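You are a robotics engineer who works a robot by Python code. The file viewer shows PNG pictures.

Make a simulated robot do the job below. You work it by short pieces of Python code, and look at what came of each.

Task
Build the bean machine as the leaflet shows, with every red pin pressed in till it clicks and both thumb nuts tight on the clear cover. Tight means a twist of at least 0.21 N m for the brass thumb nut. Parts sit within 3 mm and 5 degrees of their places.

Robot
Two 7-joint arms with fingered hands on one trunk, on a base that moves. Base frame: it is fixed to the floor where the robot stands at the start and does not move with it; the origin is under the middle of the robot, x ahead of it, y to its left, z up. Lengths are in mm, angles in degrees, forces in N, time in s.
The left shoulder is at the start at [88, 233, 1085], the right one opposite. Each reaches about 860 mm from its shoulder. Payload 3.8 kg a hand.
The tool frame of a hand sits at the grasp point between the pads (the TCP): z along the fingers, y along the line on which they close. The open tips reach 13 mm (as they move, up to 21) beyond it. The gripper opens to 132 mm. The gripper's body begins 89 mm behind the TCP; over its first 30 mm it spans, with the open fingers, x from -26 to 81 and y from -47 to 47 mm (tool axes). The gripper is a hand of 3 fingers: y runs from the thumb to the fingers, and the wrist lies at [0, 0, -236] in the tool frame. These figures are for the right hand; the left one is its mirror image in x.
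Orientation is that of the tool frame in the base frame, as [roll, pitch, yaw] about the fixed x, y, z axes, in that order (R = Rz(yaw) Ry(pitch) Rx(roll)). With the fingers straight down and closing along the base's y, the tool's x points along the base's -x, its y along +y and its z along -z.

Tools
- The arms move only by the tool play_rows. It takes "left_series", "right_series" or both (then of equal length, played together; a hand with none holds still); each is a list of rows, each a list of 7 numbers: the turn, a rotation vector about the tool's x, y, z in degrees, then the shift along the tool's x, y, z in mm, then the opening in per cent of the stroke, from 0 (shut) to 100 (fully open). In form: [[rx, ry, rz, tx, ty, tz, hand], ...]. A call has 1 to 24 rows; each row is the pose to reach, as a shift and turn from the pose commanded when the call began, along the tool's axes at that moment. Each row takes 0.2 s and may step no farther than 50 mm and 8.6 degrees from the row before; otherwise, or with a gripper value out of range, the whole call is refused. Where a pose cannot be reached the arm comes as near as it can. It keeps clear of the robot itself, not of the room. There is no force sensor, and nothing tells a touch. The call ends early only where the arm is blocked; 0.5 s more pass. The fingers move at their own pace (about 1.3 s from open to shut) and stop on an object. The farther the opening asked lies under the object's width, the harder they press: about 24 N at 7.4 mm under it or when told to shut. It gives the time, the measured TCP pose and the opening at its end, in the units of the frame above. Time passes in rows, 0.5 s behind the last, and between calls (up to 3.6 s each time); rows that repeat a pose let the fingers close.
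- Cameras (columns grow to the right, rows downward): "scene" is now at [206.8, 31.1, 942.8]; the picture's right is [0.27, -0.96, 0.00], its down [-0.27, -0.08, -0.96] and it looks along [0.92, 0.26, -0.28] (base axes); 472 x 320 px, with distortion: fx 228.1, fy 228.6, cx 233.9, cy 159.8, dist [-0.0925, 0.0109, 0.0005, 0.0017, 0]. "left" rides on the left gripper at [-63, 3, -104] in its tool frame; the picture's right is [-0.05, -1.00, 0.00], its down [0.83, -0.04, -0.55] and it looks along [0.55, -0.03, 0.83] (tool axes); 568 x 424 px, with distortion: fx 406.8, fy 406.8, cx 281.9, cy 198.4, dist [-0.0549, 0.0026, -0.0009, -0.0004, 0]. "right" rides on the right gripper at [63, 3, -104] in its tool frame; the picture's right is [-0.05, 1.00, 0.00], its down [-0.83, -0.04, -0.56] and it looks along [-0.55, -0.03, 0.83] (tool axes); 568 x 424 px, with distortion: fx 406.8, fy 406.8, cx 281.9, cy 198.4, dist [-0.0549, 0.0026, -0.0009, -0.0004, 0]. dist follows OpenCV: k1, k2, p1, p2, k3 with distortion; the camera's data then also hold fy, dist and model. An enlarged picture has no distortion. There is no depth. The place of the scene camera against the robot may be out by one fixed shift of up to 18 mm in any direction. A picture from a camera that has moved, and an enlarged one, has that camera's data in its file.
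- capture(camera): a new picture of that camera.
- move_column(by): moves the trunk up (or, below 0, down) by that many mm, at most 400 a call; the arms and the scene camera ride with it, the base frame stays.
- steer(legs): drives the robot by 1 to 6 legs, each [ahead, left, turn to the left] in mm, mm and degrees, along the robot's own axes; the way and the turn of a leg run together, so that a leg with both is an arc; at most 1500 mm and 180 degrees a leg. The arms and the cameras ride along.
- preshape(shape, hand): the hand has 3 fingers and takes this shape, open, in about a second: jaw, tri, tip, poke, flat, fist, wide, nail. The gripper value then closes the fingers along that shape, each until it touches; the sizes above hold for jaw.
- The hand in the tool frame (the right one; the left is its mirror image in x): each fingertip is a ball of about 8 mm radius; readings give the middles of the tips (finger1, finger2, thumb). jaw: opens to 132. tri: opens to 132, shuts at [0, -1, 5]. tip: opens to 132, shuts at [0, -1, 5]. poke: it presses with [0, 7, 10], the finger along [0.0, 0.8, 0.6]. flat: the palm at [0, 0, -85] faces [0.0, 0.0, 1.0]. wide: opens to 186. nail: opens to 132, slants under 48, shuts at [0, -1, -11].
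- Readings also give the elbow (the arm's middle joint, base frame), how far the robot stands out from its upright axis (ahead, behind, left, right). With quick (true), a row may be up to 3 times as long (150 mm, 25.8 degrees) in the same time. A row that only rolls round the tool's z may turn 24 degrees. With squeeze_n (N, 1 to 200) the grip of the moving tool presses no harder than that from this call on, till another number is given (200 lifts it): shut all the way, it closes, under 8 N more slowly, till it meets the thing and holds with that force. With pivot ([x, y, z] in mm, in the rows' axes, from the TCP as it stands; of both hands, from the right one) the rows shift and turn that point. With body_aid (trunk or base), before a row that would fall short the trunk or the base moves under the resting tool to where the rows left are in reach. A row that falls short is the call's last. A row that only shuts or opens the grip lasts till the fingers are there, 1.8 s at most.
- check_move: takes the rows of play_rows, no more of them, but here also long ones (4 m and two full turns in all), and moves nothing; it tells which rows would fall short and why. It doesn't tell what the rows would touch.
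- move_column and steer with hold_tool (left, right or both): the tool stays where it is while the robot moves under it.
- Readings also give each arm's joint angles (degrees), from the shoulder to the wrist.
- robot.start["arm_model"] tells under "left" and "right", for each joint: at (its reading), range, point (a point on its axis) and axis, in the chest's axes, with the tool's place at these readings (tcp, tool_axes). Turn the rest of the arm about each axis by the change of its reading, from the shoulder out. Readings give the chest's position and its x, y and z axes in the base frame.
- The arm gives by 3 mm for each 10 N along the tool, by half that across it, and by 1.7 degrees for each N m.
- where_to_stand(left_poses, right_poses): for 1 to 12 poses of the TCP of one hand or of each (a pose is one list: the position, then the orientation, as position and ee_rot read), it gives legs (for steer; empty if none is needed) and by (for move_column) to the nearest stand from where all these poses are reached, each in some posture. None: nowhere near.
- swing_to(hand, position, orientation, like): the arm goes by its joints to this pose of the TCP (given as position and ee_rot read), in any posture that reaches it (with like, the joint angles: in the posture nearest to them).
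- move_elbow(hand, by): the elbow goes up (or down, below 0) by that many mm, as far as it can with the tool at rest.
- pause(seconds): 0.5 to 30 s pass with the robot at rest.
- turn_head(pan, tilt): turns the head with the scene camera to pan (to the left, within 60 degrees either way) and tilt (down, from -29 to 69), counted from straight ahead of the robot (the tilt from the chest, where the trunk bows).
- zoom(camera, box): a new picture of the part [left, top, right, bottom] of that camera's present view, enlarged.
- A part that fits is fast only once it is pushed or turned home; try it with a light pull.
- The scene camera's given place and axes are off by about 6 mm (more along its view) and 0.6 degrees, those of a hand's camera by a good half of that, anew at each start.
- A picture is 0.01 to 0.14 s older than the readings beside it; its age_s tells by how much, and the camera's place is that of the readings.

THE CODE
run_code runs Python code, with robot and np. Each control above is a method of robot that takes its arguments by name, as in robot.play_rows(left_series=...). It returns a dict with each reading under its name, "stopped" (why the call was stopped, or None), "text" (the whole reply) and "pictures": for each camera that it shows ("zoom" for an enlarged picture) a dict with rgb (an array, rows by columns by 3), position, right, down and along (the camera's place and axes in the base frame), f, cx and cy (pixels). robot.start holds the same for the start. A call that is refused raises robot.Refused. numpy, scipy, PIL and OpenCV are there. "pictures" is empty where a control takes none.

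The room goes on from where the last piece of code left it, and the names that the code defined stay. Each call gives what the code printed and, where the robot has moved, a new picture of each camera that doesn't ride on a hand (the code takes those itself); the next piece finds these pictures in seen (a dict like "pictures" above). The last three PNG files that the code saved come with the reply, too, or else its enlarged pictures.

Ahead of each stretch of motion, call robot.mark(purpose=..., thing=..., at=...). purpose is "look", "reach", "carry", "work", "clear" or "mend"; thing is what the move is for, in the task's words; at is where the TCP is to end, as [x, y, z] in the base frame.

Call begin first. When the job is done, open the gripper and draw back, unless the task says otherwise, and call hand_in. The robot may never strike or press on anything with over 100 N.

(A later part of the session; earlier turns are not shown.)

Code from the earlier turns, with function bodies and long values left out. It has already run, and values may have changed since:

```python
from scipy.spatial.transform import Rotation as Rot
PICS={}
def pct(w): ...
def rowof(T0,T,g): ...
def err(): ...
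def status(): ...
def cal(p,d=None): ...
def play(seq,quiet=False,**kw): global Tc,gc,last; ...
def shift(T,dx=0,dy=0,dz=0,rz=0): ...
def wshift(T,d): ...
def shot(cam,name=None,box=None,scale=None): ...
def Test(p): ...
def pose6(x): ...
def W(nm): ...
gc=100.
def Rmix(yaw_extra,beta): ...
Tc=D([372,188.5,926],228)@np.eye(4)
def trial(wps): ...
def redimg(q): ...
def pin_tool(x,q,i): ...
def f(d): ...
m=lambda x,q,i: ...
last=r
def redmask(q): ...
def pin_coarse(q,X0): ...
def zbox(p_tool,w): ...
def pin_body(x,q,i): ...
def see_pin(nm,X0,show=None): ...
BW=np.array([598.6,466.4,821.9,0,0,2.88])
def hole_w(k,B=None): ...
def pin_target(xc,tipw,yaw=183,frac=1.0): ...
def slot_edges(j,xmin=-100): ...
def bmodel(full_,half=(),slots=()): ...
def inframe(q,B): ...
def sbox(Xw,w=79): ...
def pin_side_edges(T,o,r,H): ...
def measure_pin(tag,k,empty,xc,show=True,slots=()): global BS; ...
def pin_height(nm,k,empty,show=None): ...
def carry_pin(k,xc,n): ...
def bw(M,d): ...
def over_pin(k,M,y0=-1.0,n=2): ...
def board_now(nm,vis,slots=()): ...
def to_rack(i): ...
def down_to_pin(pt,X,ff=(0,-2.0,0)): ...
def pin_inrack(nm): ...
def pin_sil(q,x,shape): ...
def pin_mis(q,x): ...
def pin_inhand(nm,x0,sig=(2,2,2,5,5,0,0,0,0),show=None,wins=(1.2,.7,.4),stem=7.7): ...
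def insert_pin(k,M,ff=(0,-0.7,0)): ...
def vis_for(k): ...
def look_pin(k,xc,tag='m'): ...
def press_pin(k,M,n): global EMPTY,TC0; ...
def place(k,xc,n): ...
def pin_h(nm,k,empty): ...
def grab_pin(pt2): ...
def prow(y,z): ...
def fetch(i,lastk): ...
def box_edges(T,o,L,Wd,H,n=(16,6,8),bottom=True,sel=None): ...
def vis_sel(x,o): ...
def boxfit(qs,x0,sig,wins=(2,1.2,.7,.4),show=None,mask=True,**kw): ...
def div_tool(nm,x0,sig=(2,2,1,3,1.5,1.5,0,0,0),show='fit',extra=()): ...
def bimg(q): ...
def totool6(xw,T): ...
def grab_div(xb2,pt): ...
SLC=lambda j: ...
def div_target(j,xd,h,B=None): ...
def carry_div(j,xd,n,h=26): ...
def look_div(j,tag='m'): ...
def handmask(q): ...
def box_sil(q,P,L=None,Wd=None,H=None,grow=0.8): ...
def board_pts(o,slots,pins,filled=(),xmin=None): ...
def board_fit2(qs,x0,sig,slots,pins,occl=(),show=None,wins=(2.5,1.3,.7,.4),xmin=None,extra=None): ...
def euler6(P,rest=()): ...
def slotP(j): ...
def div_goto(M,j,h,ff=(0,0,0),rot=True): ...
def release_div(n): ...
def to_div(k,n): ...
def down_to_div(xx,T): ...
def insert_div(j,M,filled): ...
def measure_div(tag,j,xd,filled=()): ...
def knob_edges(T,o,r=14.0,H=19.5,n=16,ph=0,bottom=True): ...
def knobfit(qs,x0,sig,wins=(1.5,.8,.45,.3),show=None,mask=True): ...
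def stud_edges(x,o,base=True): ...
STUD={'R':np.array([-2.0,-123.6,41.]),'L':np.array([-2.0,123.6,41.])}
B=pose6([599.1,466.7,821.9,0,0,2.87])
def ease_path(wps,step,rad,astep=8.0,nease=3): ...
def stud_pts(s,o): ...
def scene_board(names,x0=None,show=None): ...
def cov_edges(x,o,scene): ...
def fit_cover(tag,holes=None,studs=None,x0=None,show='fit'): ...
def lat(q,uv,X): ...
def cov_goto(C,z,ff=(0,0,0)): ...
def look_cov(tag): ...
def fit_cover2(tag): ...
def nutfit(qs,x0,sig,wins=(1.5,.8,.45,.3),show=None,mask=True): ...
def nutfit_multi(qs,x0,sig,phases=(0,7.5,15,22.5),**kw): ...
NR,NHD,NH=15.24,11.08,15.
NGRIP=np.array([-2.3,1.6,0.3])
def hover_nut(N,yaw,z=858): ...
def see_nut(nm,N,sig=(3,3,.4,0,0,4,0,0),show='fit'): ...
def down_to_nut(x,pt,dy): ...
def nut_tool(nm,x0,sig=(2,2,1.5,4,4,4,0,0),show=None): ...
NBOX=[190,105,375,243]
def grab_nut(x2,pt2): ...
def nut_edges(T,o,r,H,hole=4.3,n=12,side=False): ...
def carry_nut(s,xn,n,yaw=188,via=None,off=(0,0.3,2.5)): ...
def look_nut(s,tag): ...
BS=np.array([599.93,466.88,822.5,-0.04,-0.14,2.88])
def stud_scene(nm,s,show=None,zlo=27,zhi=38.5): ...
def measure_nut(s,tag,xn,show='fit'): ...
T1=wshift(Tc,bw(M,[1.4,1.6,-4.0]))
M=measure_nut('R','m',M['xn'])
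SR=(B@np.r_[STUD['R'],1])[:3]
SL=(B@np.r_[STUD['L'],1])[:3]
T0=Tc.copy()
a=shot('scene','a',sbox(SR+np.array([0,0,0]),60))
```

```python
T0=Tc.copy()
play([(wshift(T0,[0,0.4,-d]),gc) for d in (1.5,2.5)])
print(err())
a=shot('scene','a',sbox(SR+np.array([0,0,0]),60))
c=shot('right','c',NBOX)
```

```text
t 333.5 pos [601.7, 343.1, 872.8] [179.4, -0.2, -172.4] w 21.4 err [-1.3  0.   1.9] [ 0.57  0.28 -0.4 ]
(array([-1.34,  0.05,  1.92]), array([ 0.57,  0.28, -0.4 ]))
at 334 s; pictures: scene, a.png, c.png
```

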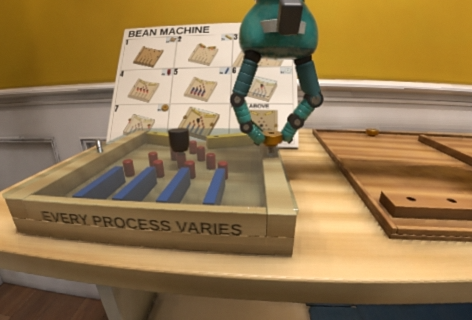

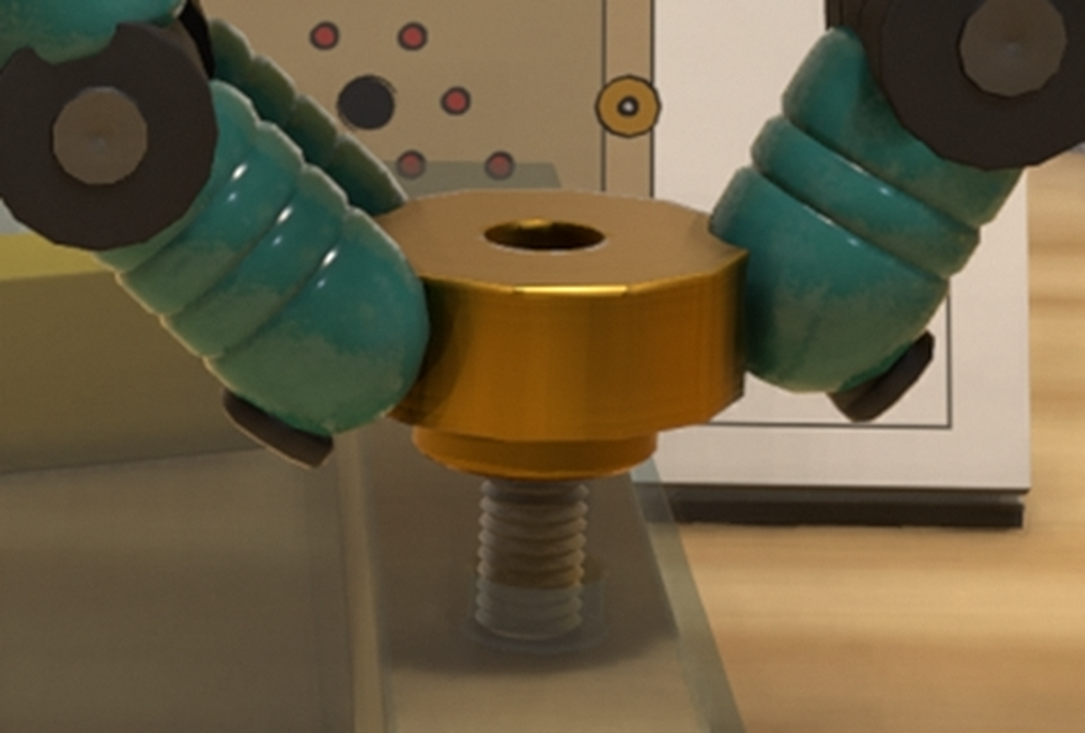

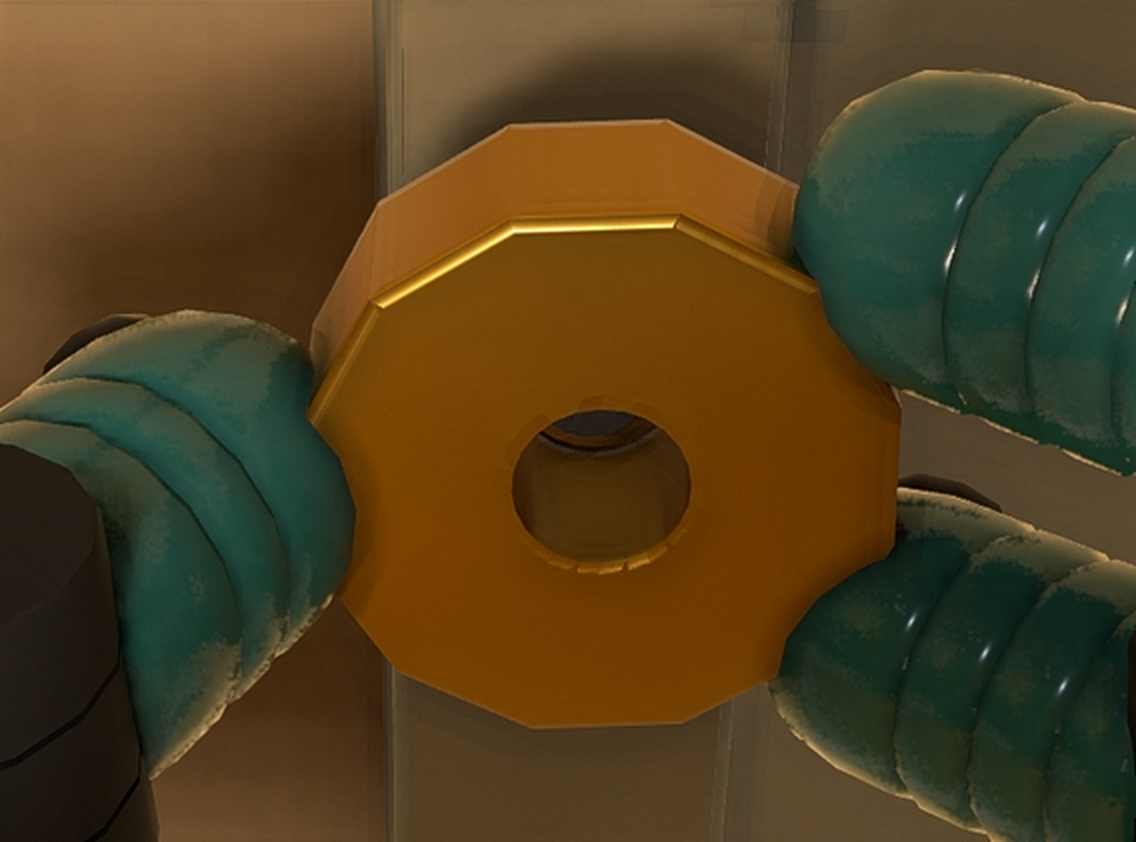

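```python
T0=Tc.copy()
play([(wshift(T0,[0,0,-d]),gc) for d in (2,4)])
print(err())
a=shot('scene','a',sbox(SR+np.array([0,0,0]),60))
c=shot('right','c',NBOX)
```

```text
t 334.2 pos [603.3, 343.0, 868.4] [179.4, -0.2, -172.4] w 21.4 err [ 0.3 -0.1  1.5] [ 0.57  0.28 -0.4 ]
(array([ 0.26, -0.05,  1.52]), array([ 0.57,  0.28, -0.4 ]))
at 334 s; pictures: scene, a.png, c.png
```

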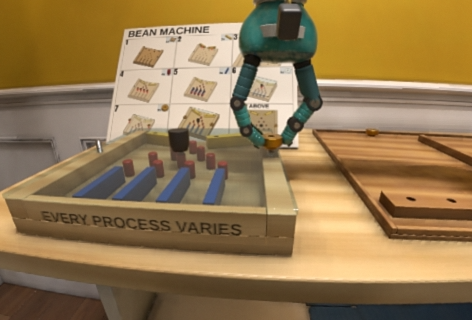

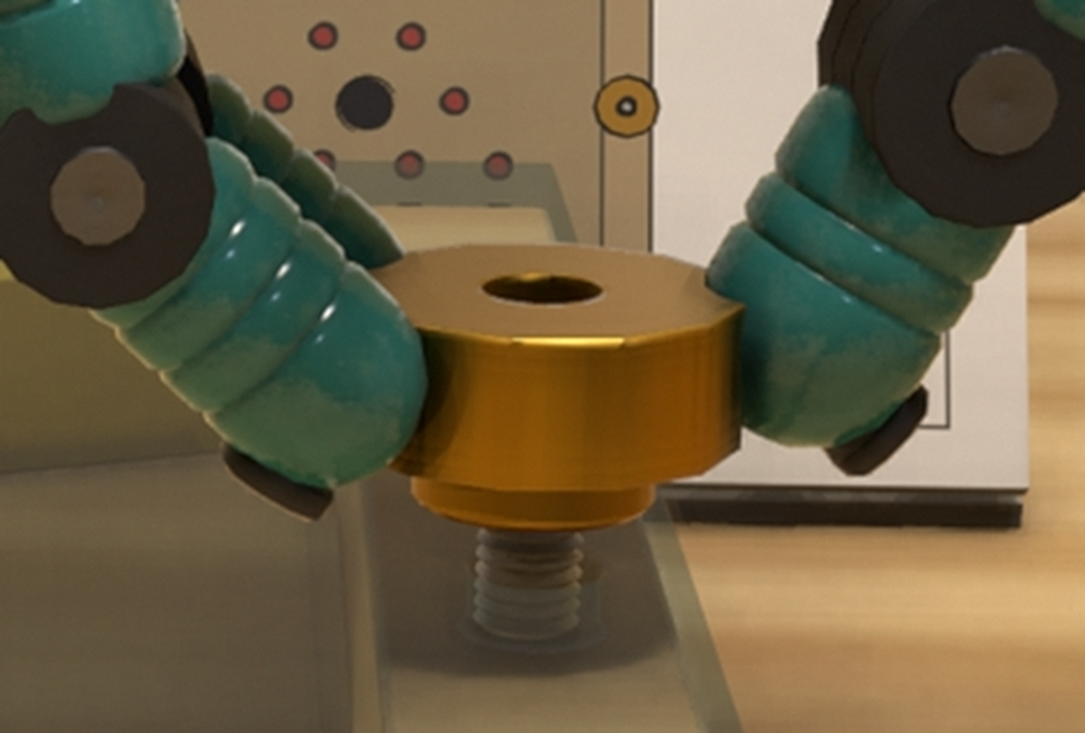

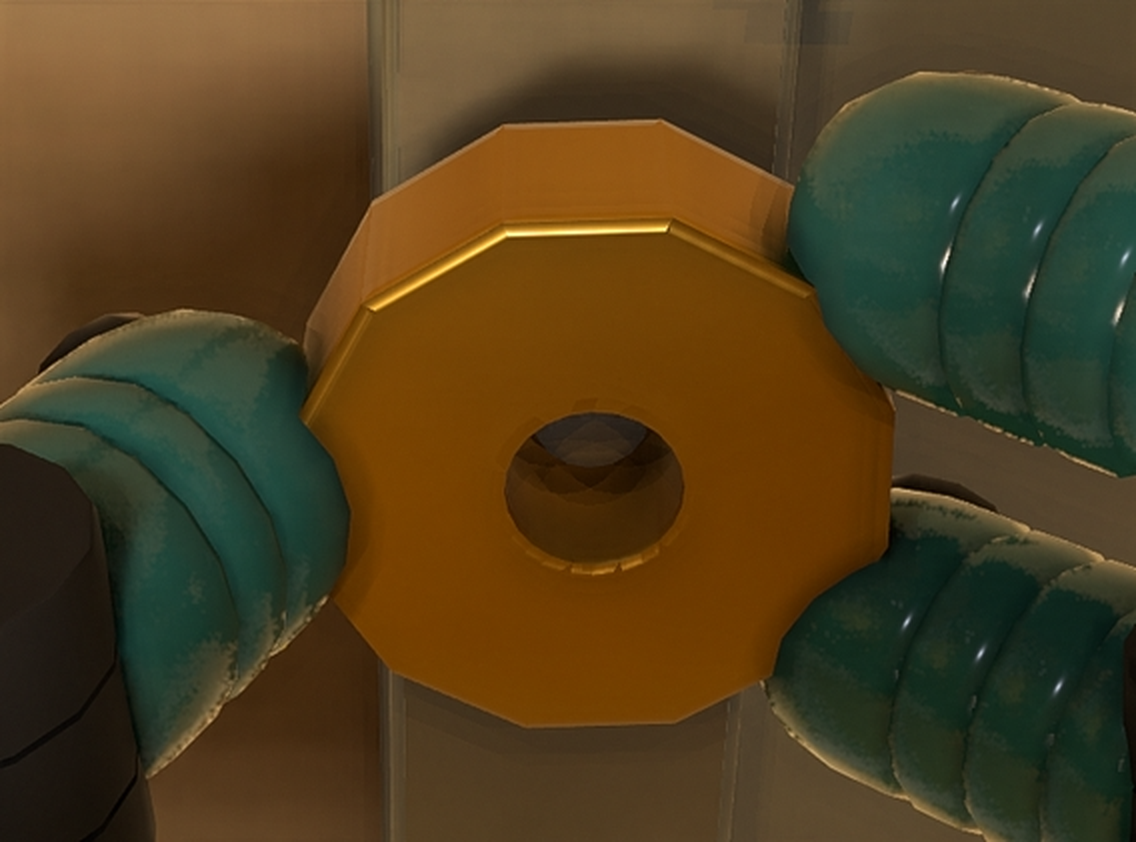

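```python
PIV=np.array([0.2,2.2,0.0])
def about(T,ang,dz=0,piv=None):
    piv=PIV if piv is None else piv
    A=np.eye(4); A[:3,:3]=Rot.from_euler('z',ang,degrees=True).as_matrix()
    A[:3,3]=piv-A[:3,:3]@piv+np.array([0,0,dz])
    return T@A
def turn(angs,dzs,gs=None,piv=None,quiet=False,**kw):
    """roll about the pivot; angs/dzs cumulative from Tc"""
    global Tc,gc,last
    piv=PIV if piv is None else piv
    gs=[gc]*len(angs) if gs is None else gs
    rows=[[0,0,float(a),0,0,float(d),float(g)] for a,d,g in zip(angs,dzs,gs)]
    try:
        r=robot.play_rows(right_series=rows,pivot=[float(v) for v in piv],**kw)
    except robot.Refused as e:
        print('refused:',e)
        r=robot.play_rows(right_series=rows,pivot=[float(v) for v in piv],quick=True,**kw)
    last=r; Tc=about(Tc,angs[-1],dzs[-1],piv); gc=gs[-1]
    if r['stopped']: print('!!',r['stopped'],r['text'])
    if not quiet: status(); print('   q',r['right_joint angles'],'tips',r['right_fingertips'])
    return r
robot.mark(purpose='work', thing='brass thumb nut 1 (screw it down)', at=[603,343,866])
pre=shot('scene','pre',sbox(SR,60))
r=turn([10,30,52,72],[0.4,0.8,1.0,1.2])
a=shot('scene','a',sbox(SR,60))
c=shot('right','c',NBOX)
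```

```text
t 335.6 pos [600.3, 343.1, 868.6] [180.0, -0.2, 115.4] w 21.1 err [-0.3 -1.   2.9] [ 0.18  0.09 -0.6 ]
   q [100.5, 58.0, -61.7, 109.0, 89.8, -95.8, 67.7] tips [[11.7, 19.8, 4.6], [-12.2, 17.5, 4.6], [1.0, -17.8, 4.2]]
at 336 s; pictures: scene, pre.png, a.png, c.png
```

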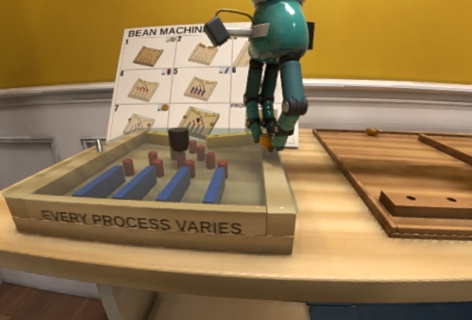

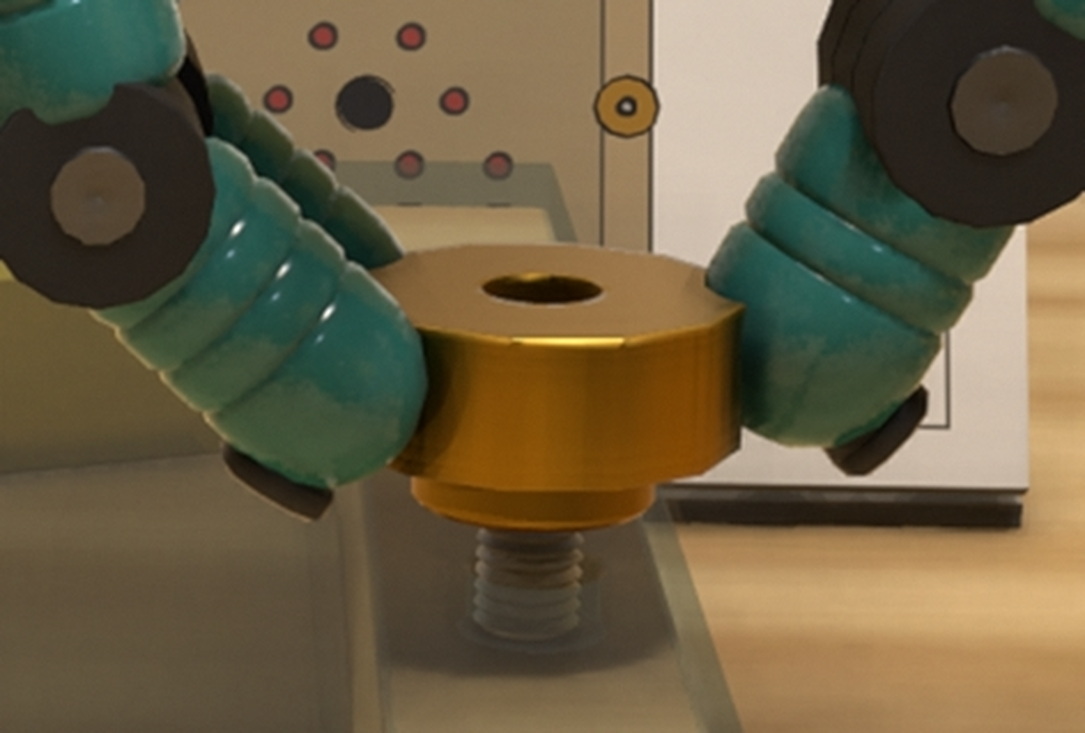

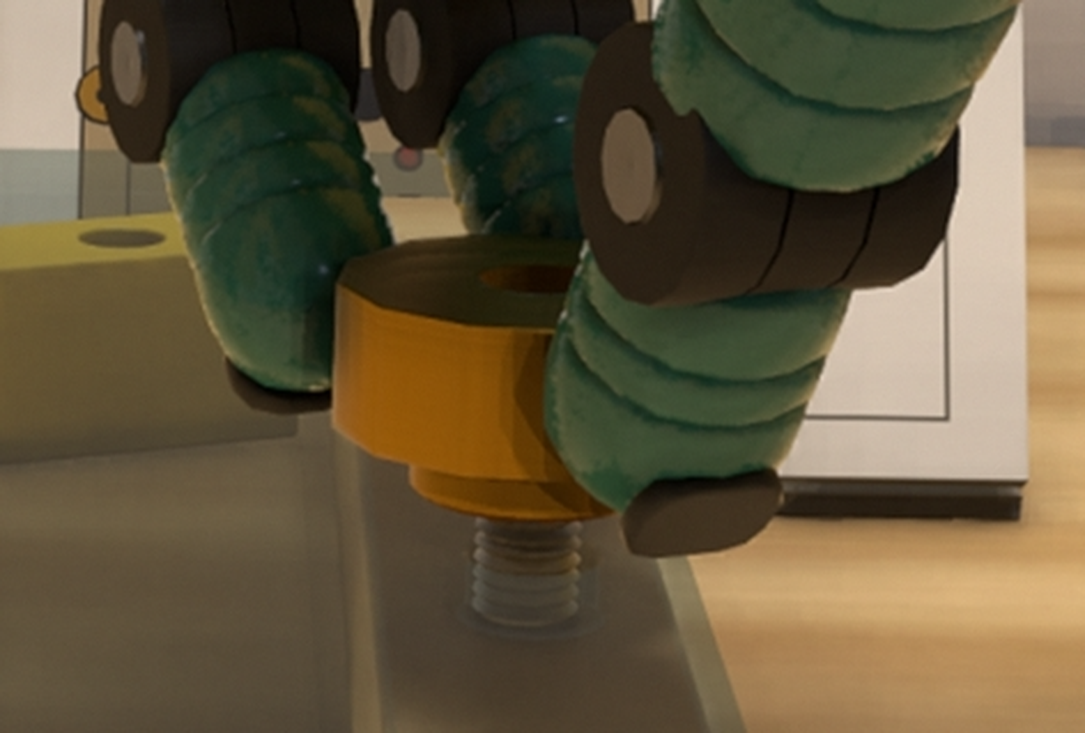

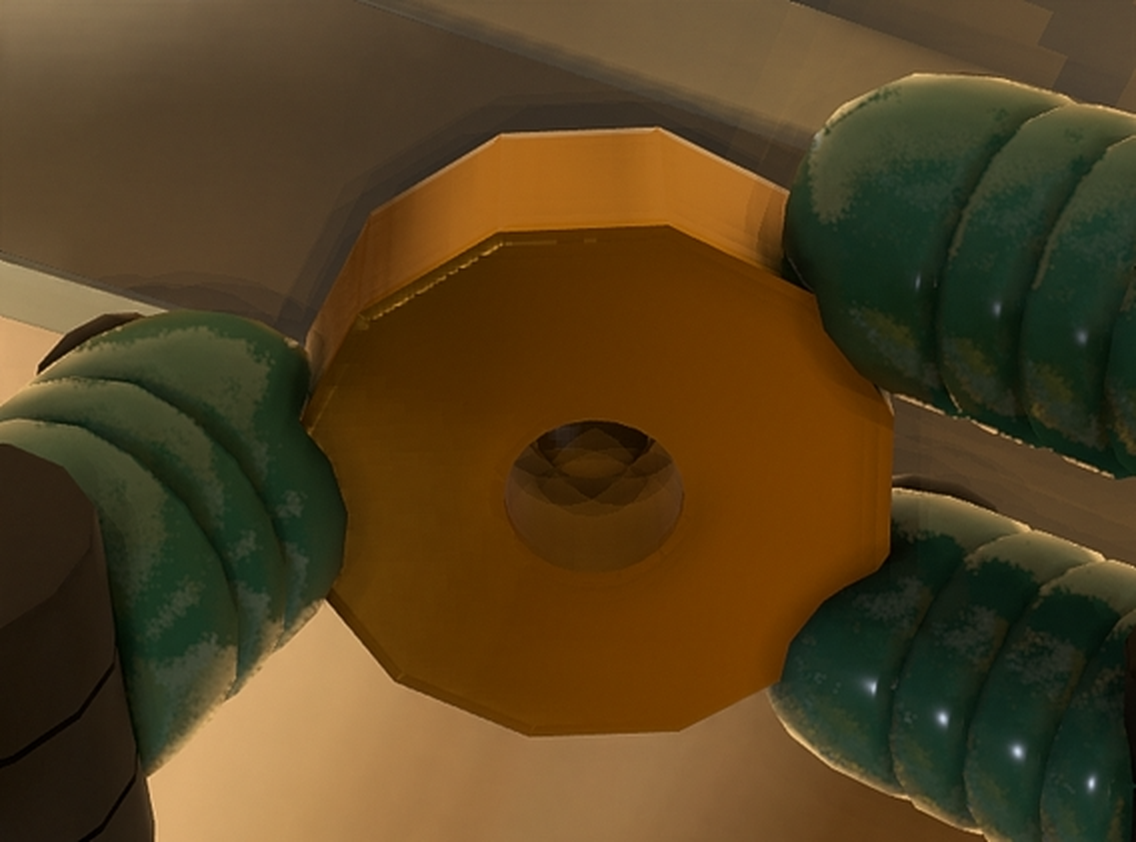

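```python
r=turn([22,46,70,88,96],[0.05,0.1,0.2,0.25,0.3])
a=shot('scene','a',sbox(SR,60))
c=shot('right','c',NBOX)
print([l for l in r['text'].split('\n') if 'allow' in l])
```

```text
t 336.9 pos [600.5, 346.1, 866.6] [-179.7, -0.2, 19.6] w 21.4 err [-1.1 -1.1  1.2] [ 0.35 -0.09 -0.4 ]
   q [99.8, 57.1, -61.2, 108.5, 89.0, -96.2, 163.5] tips [[11.7, 19.8, 4.6], [-12.2, 17.5, 4.6], [1.0, -17.8, 4.2]]
["right joints allow a turn about the tool's z of: [10.0, -330.0]"]
at 337 s; pictures: scene, a.png, c.png
```

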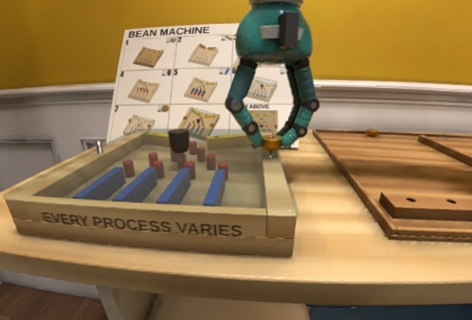

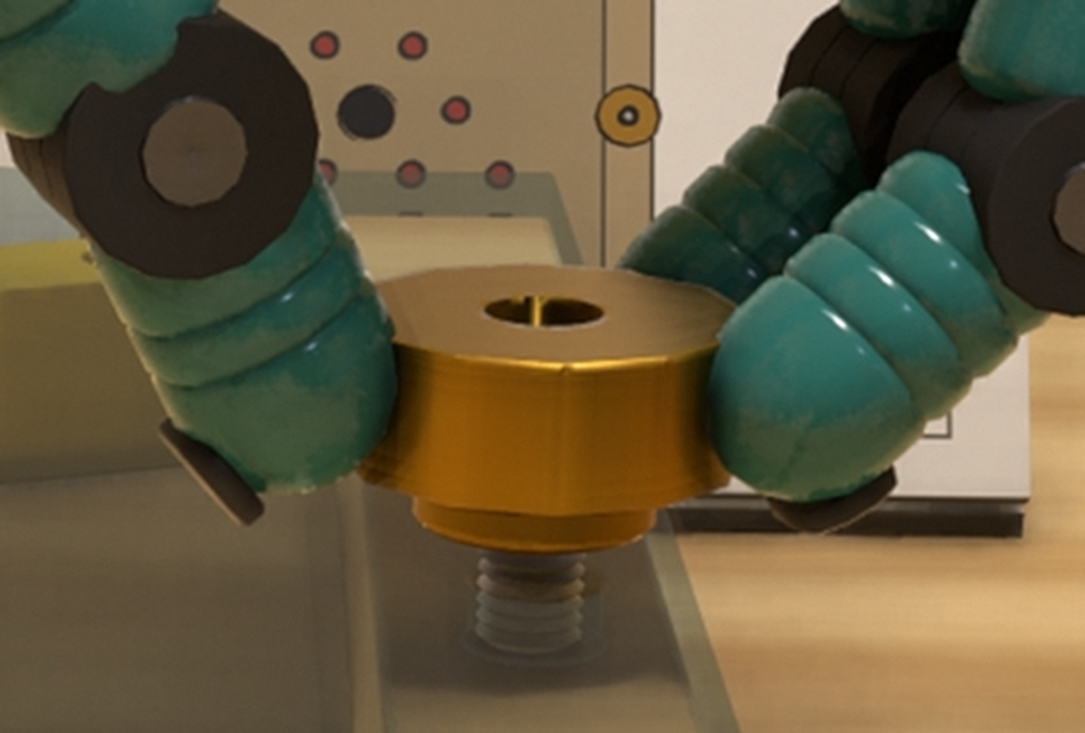

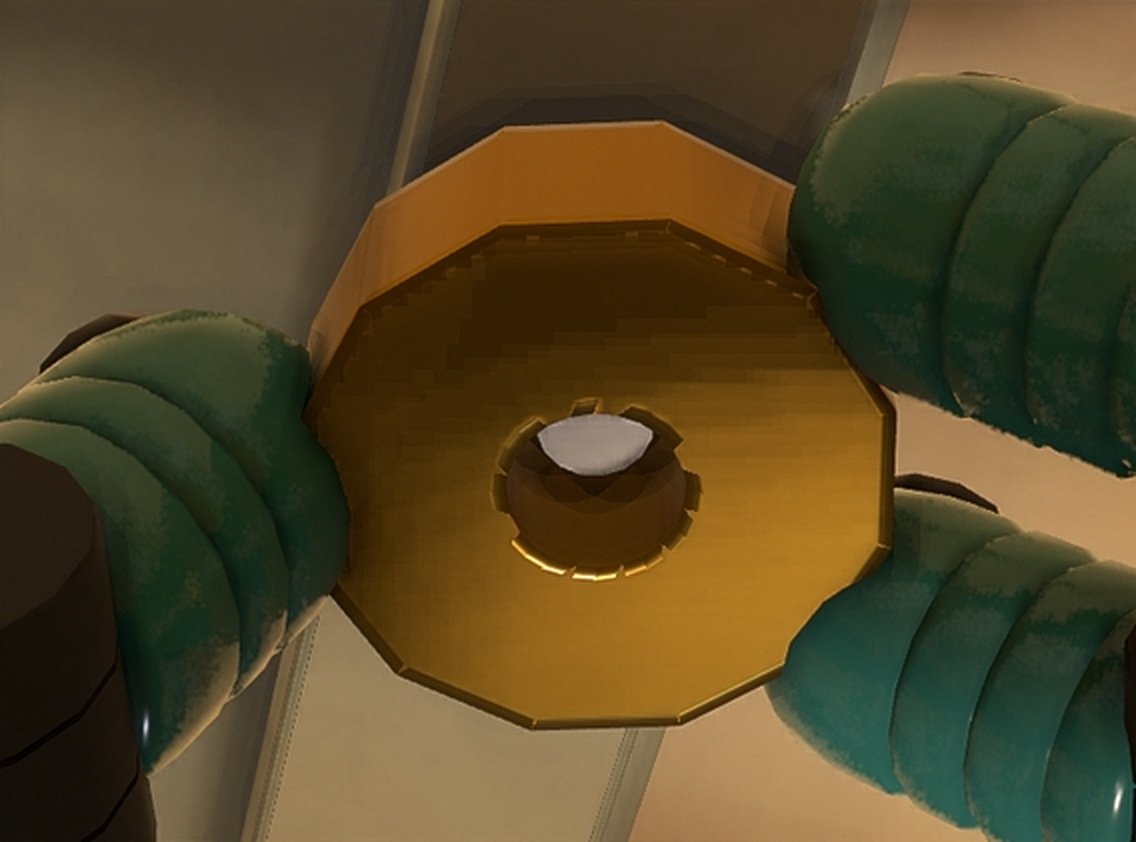

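```python
def ramp(total,vmax=24.0,ease=(0.4,0.8)):
    s=np.sign(total); t=abs(total)
    e=[vmax*x for x in ease]
    if t<=2*sum(e):
        n=max(1,int(np.ceil(t/(vmax*0.6)))); st=[t/n]*n
    else:
        n=int(np.ceil((t-2*sum(e))/vmax)); st=e+[vmax]*n+e[::-1]; st=np.array(st)*t/sum(st)
    return s*np.cumsum(st)
robot.mark(purpose='work', thing='brass thumb nut 1 (new grip for the next turn)', at=[603,343,866])
go=pct(33)
A=ramp(-330,23.8,(0.5,))
print(len(A),np.diff(np.r_[0,A]).round(1))
angs=[0]+list(A); dzs=[0]+list(-1.5*np.sin(np.pi*np.abs(A)/330)); dzs[-1]=0
r=turn(angs,dzs,[go]*len(angs))
a=shot('scene','a',sbox(SR,60))
c=shot('right','c',NBOX)
```

```text
15 [-11.8 -23.6 -23.6 -23.6 -23.6 -23.6 -23.6 -23.6 -23.6 -23.6 -23.6 -23.6 -23.6 -23.6 -11.8]
t 341.1 pos [602.3, 346.6, 866.9] [-179.5, 0.2, -10.3] w 34.1 err [-0.4 -0.8  1.5] [ 0.53  0.11 -0.3 ]
   q [100.1, 57.4, -61.4, 108.2, 89.4, -95.8, -167.1] tips [[12.1, 24.8, 5.5], [-11.9, 23.7, 4.6], [0.1, -25.9, 3.8]]
at 341 s; pictures: scene, a.png, c.png
```

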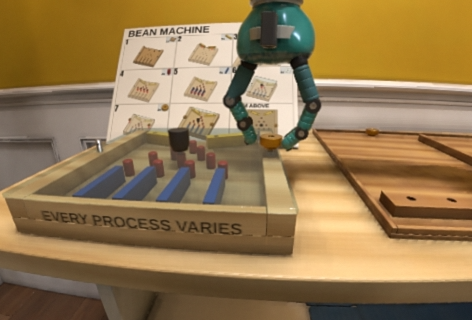

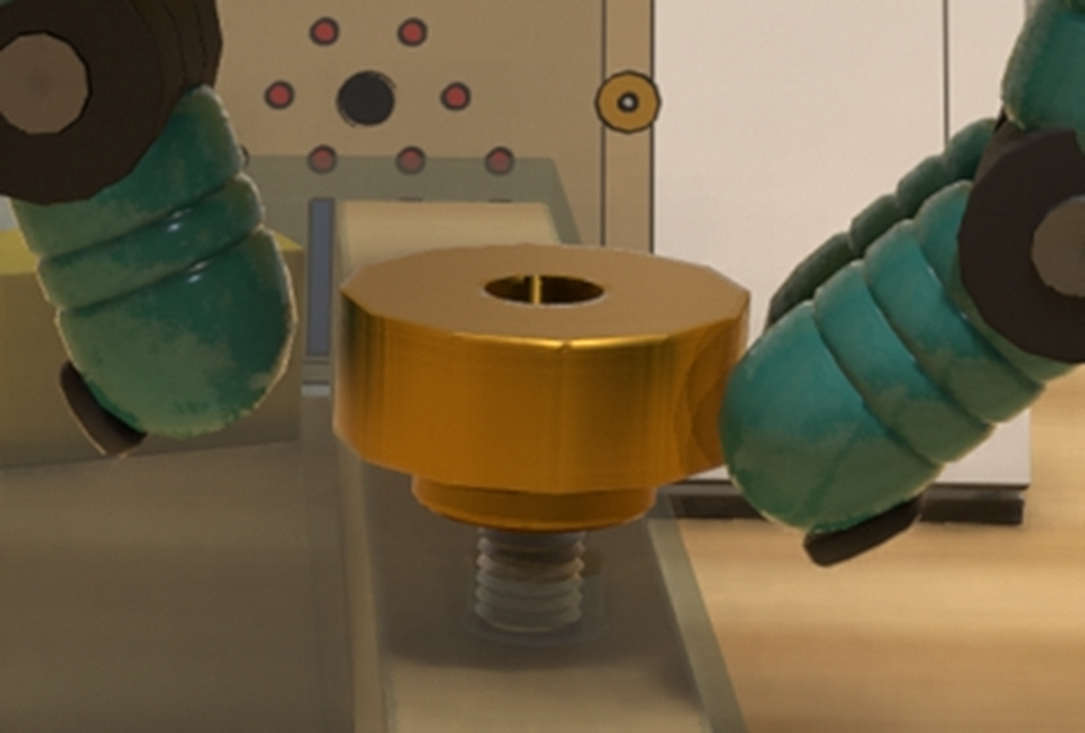

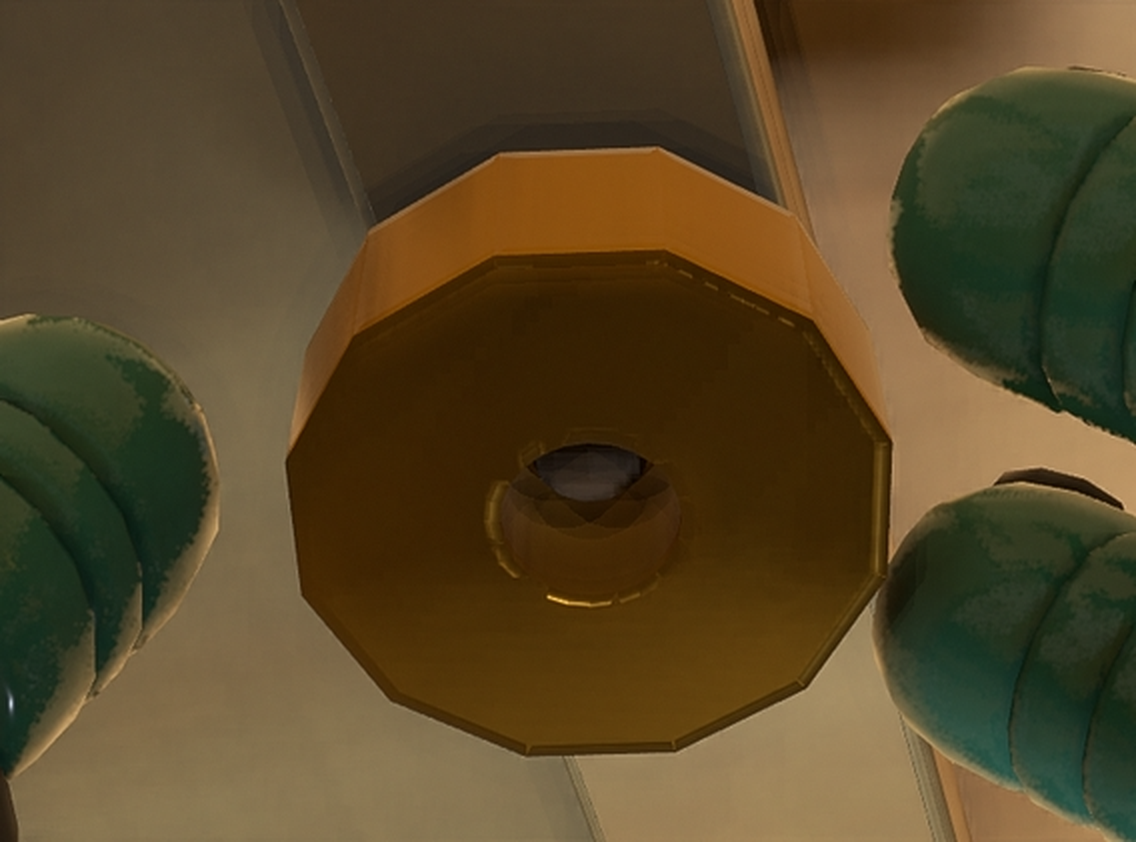

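```python
print(M['xn'])
x=nut_tool('c',M['xn'],show='fit')
print(x)
print(PICS['a'].keys())
```

```text
[  -2.21    1.86    0.35  179.56   -0.23 -163.76   15.24   11.08]
(array([  -2.95,    1.32,   -1.16,  180.61,    0.51, -164.25,   15.24,   11.08]), array([0.11, 0.07, 0.2 , 0.66, 0.91, 0.7 , 0.  , 0.  ]), (60, 0.02))
dict_keys(['position', 'right', 'down', 'along', 'f', 'cx', 'cy', 'age_s', 'rgb', 'cam', 'T', 'keys', 's', 'Tc'])
at 341 s; pictures: fit.png
```

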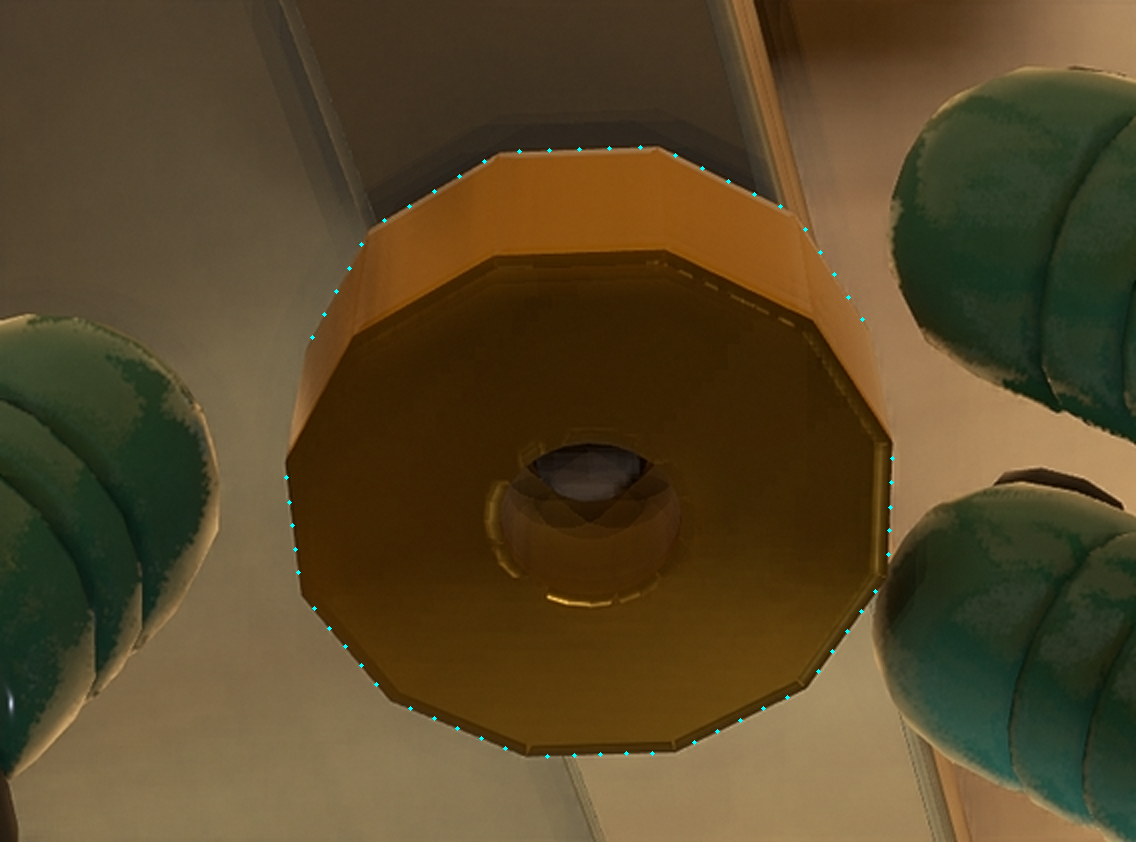

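```python
def grip_and_turn(total,dz,pre=(0,0,0),g=None,piv=None,**kw):
    """small centring shift while the fingers start to close, close, then a clockwise stroke"""
    global Tc,gc,last
    piv=PIV if piv is None else piv
    g=pct(14) if g is None else g
    A=ramp(total,23.8,(0.5,))
    p=list(map(float,pre))
    rows=[[0,0,0,*p,float(pct(26))],[0,0,0,*p,float(g)]]+[[0,0,float(a),p[0],p[1],p[2]+float(dz*a/total),float(g)] for a in A]
    r=robot.play_rows(right_series=rows,pivot=[float(v) for v in piv],**kw)
    last=r; Tc=about(shift(Tc,*p),total,dz,piv); gc=g
    if r['stopped']: print('!!',r['stopped'],r['text'])
    status(); print('   q',r['right_joint angles'],'tips',r['right_fingertips'])
    return r
robot.mark(purpose='work', thing='brass thumb nut 1 (screw it down)', at=[601,346,866])
r=grip_and_turn(330,1.4,(-0.6,-0.3,-1.8))
a=shot('scene','a',sbox(SR,60))
c=shot('right','c',NBOX)
print(nut_tool('c',M['xn']))
```

```text
t 345.5 pos [601.2, 346.5, 867.9] [-179.7, -0.2, 19.7] w 20.9 err [ 0.1 -1.1  2.1] [ 0.35 -0.09 -0.3 ]
   q [100.3, 57.3, -61.8, 108.5, 89.5, -95.8, 163.5] tips [[12.2, 18.4, 4.7], [-11.6, 18.1, 5.1], [0.0, -18.9, 4.1]]
(array([  -1.71,    1.37,    0.71,  180.64,    0.49, -167.37,   15.24,   11.08]), array([0.13, 0.13, 0.5 , 1.02, 1.97, 0.92, 0.  , 0.  ]), (37, 0.007))
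at 346 s; pictures: scene, a.png, c.png
```

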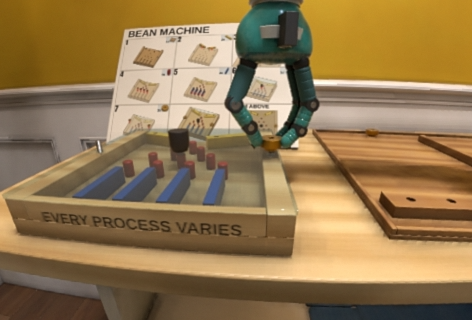

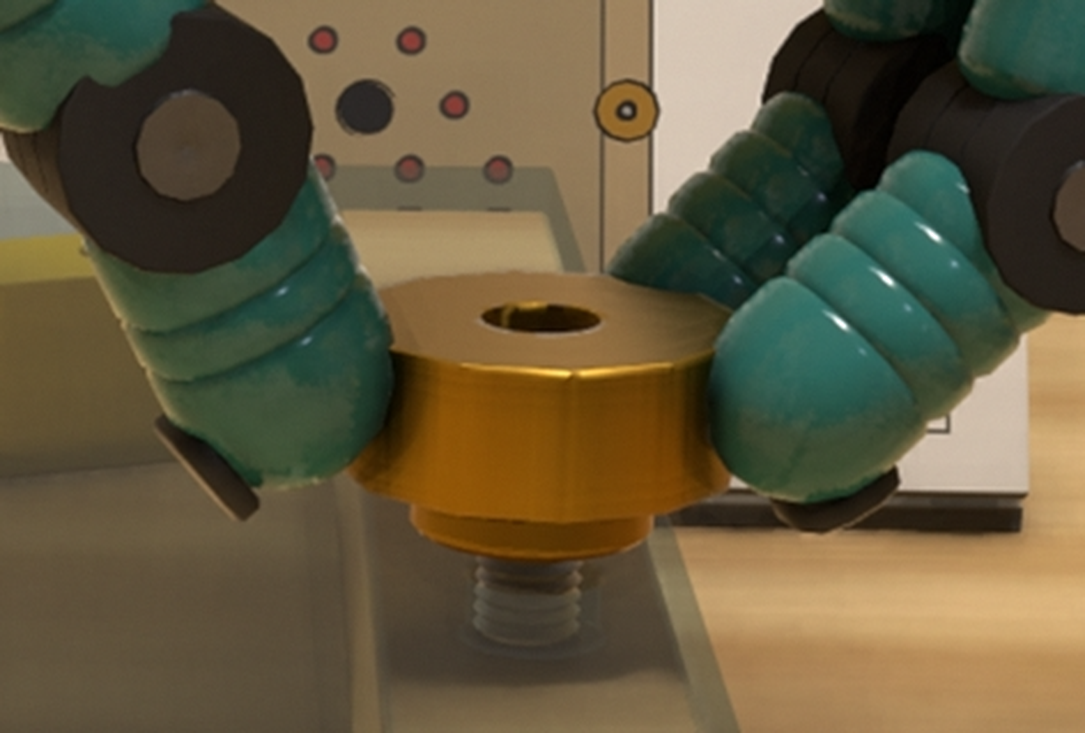

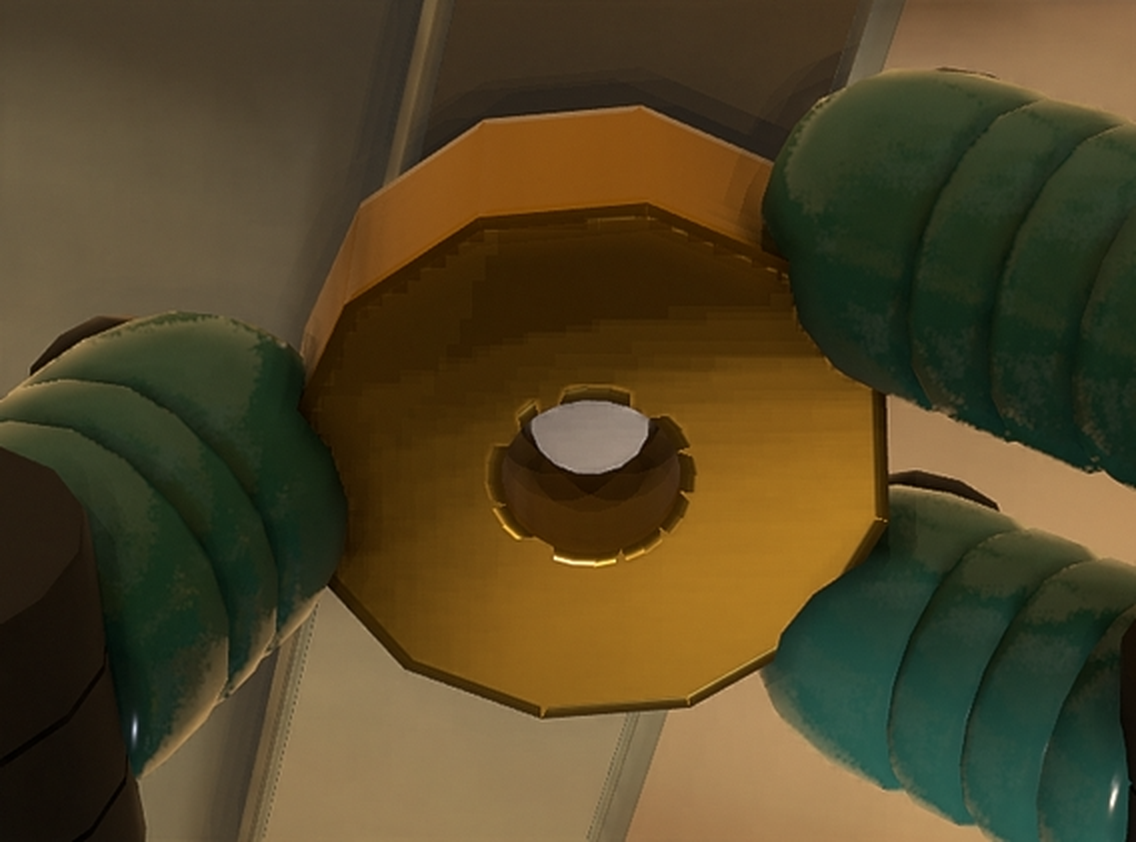

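```python
def wind_back(ang=-330,dz=0.0,go=None,quiet=True):
    go=pct(33) if go is None else go
    A=ramp(ang,23.8,(0.5,))
    angs=[0]+list(A); dzs=[0]+list(-1.0*np.sin(np.pi*A/ang)+dz*A/ang); dzs[-1]=dz
    return turn(angs,dzs,[go]*len(angs),quiet=quiet)
def cycle(tag,S,fw=330,bk=-330,dzb=0.0,**kw):
    robot.mark(purpose='work', thing=f'{tag} (new grip and screw it down)', at=[float(v) for v in Tc[:3,3].round()])
    wind_back(bk,dzb)
    shot('right','o',NBOX); x=nut_tool('o',M['xn'])[0]; shot('scene','so',sbox(S,60))
    print('open: nut in tool',x[:6].round(2),'TCP',last['right_position'])
    return grip_and_turn(fw,1.25*fw/360,**kw)
for k in range(2):
    r=cycle('brass thumb nut 1',SR)
    a=shot('scene',f'a{k}',sbox(SR,60))
c=shot('right','c',NBOX)
print(nut_tool('c',M['xn']))
```

```text
open: nut in tool [  -1.43    1.84    0.77  180.72    0.57 -167.14] TCP [600.1, 346.8, 868.4]
t 354.7 pos [599.6, 347.2, 867.3] [-179.7, 0.0, 19.4] w 22.5 err [-1.5 -0.4  2.7] [ 0.28  0.1  -0.6 ]
   q [100.1, 57.1, -61.4, 108.3, 89.4, -96.1, 163.6] tips [[11.6, 19.8, 4.6], [-11.9, 19.5, 4.8], [-0.1, -18.8, 4.4]]
open: nut in tool [  -1.44    1.94    0.87  180.62    0.56 -169.66] TCP [600.3, 347.7, 866.6]
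t 363.4 pos [600.2, 346.9, 866.6] [-179.6, 0.1, 19.8] w 24.0 err [-0.9 -0.7  3.1] [ 0.34  0.23 -0.2 ]
   q [100.0, 57.1, -61.4, 108.5, 89.2, -96.2, 163.5] tips [[13.1, 20.2, 4.9], [-12.5, 18.1, 5.1], [0.3, -18.8, 2.5]]
(array([  -1.41,    1.67,    0.89,  180.58,    0.39, -171.77,   15.24,   11.08]), array([0.13, 0.12, 0.54, 1.01, 2.03, 0.92, 0.  , 0.  ]), (38, 0.012))
at 363 s; pictures: scene, so.png, a1.png, c.png
```

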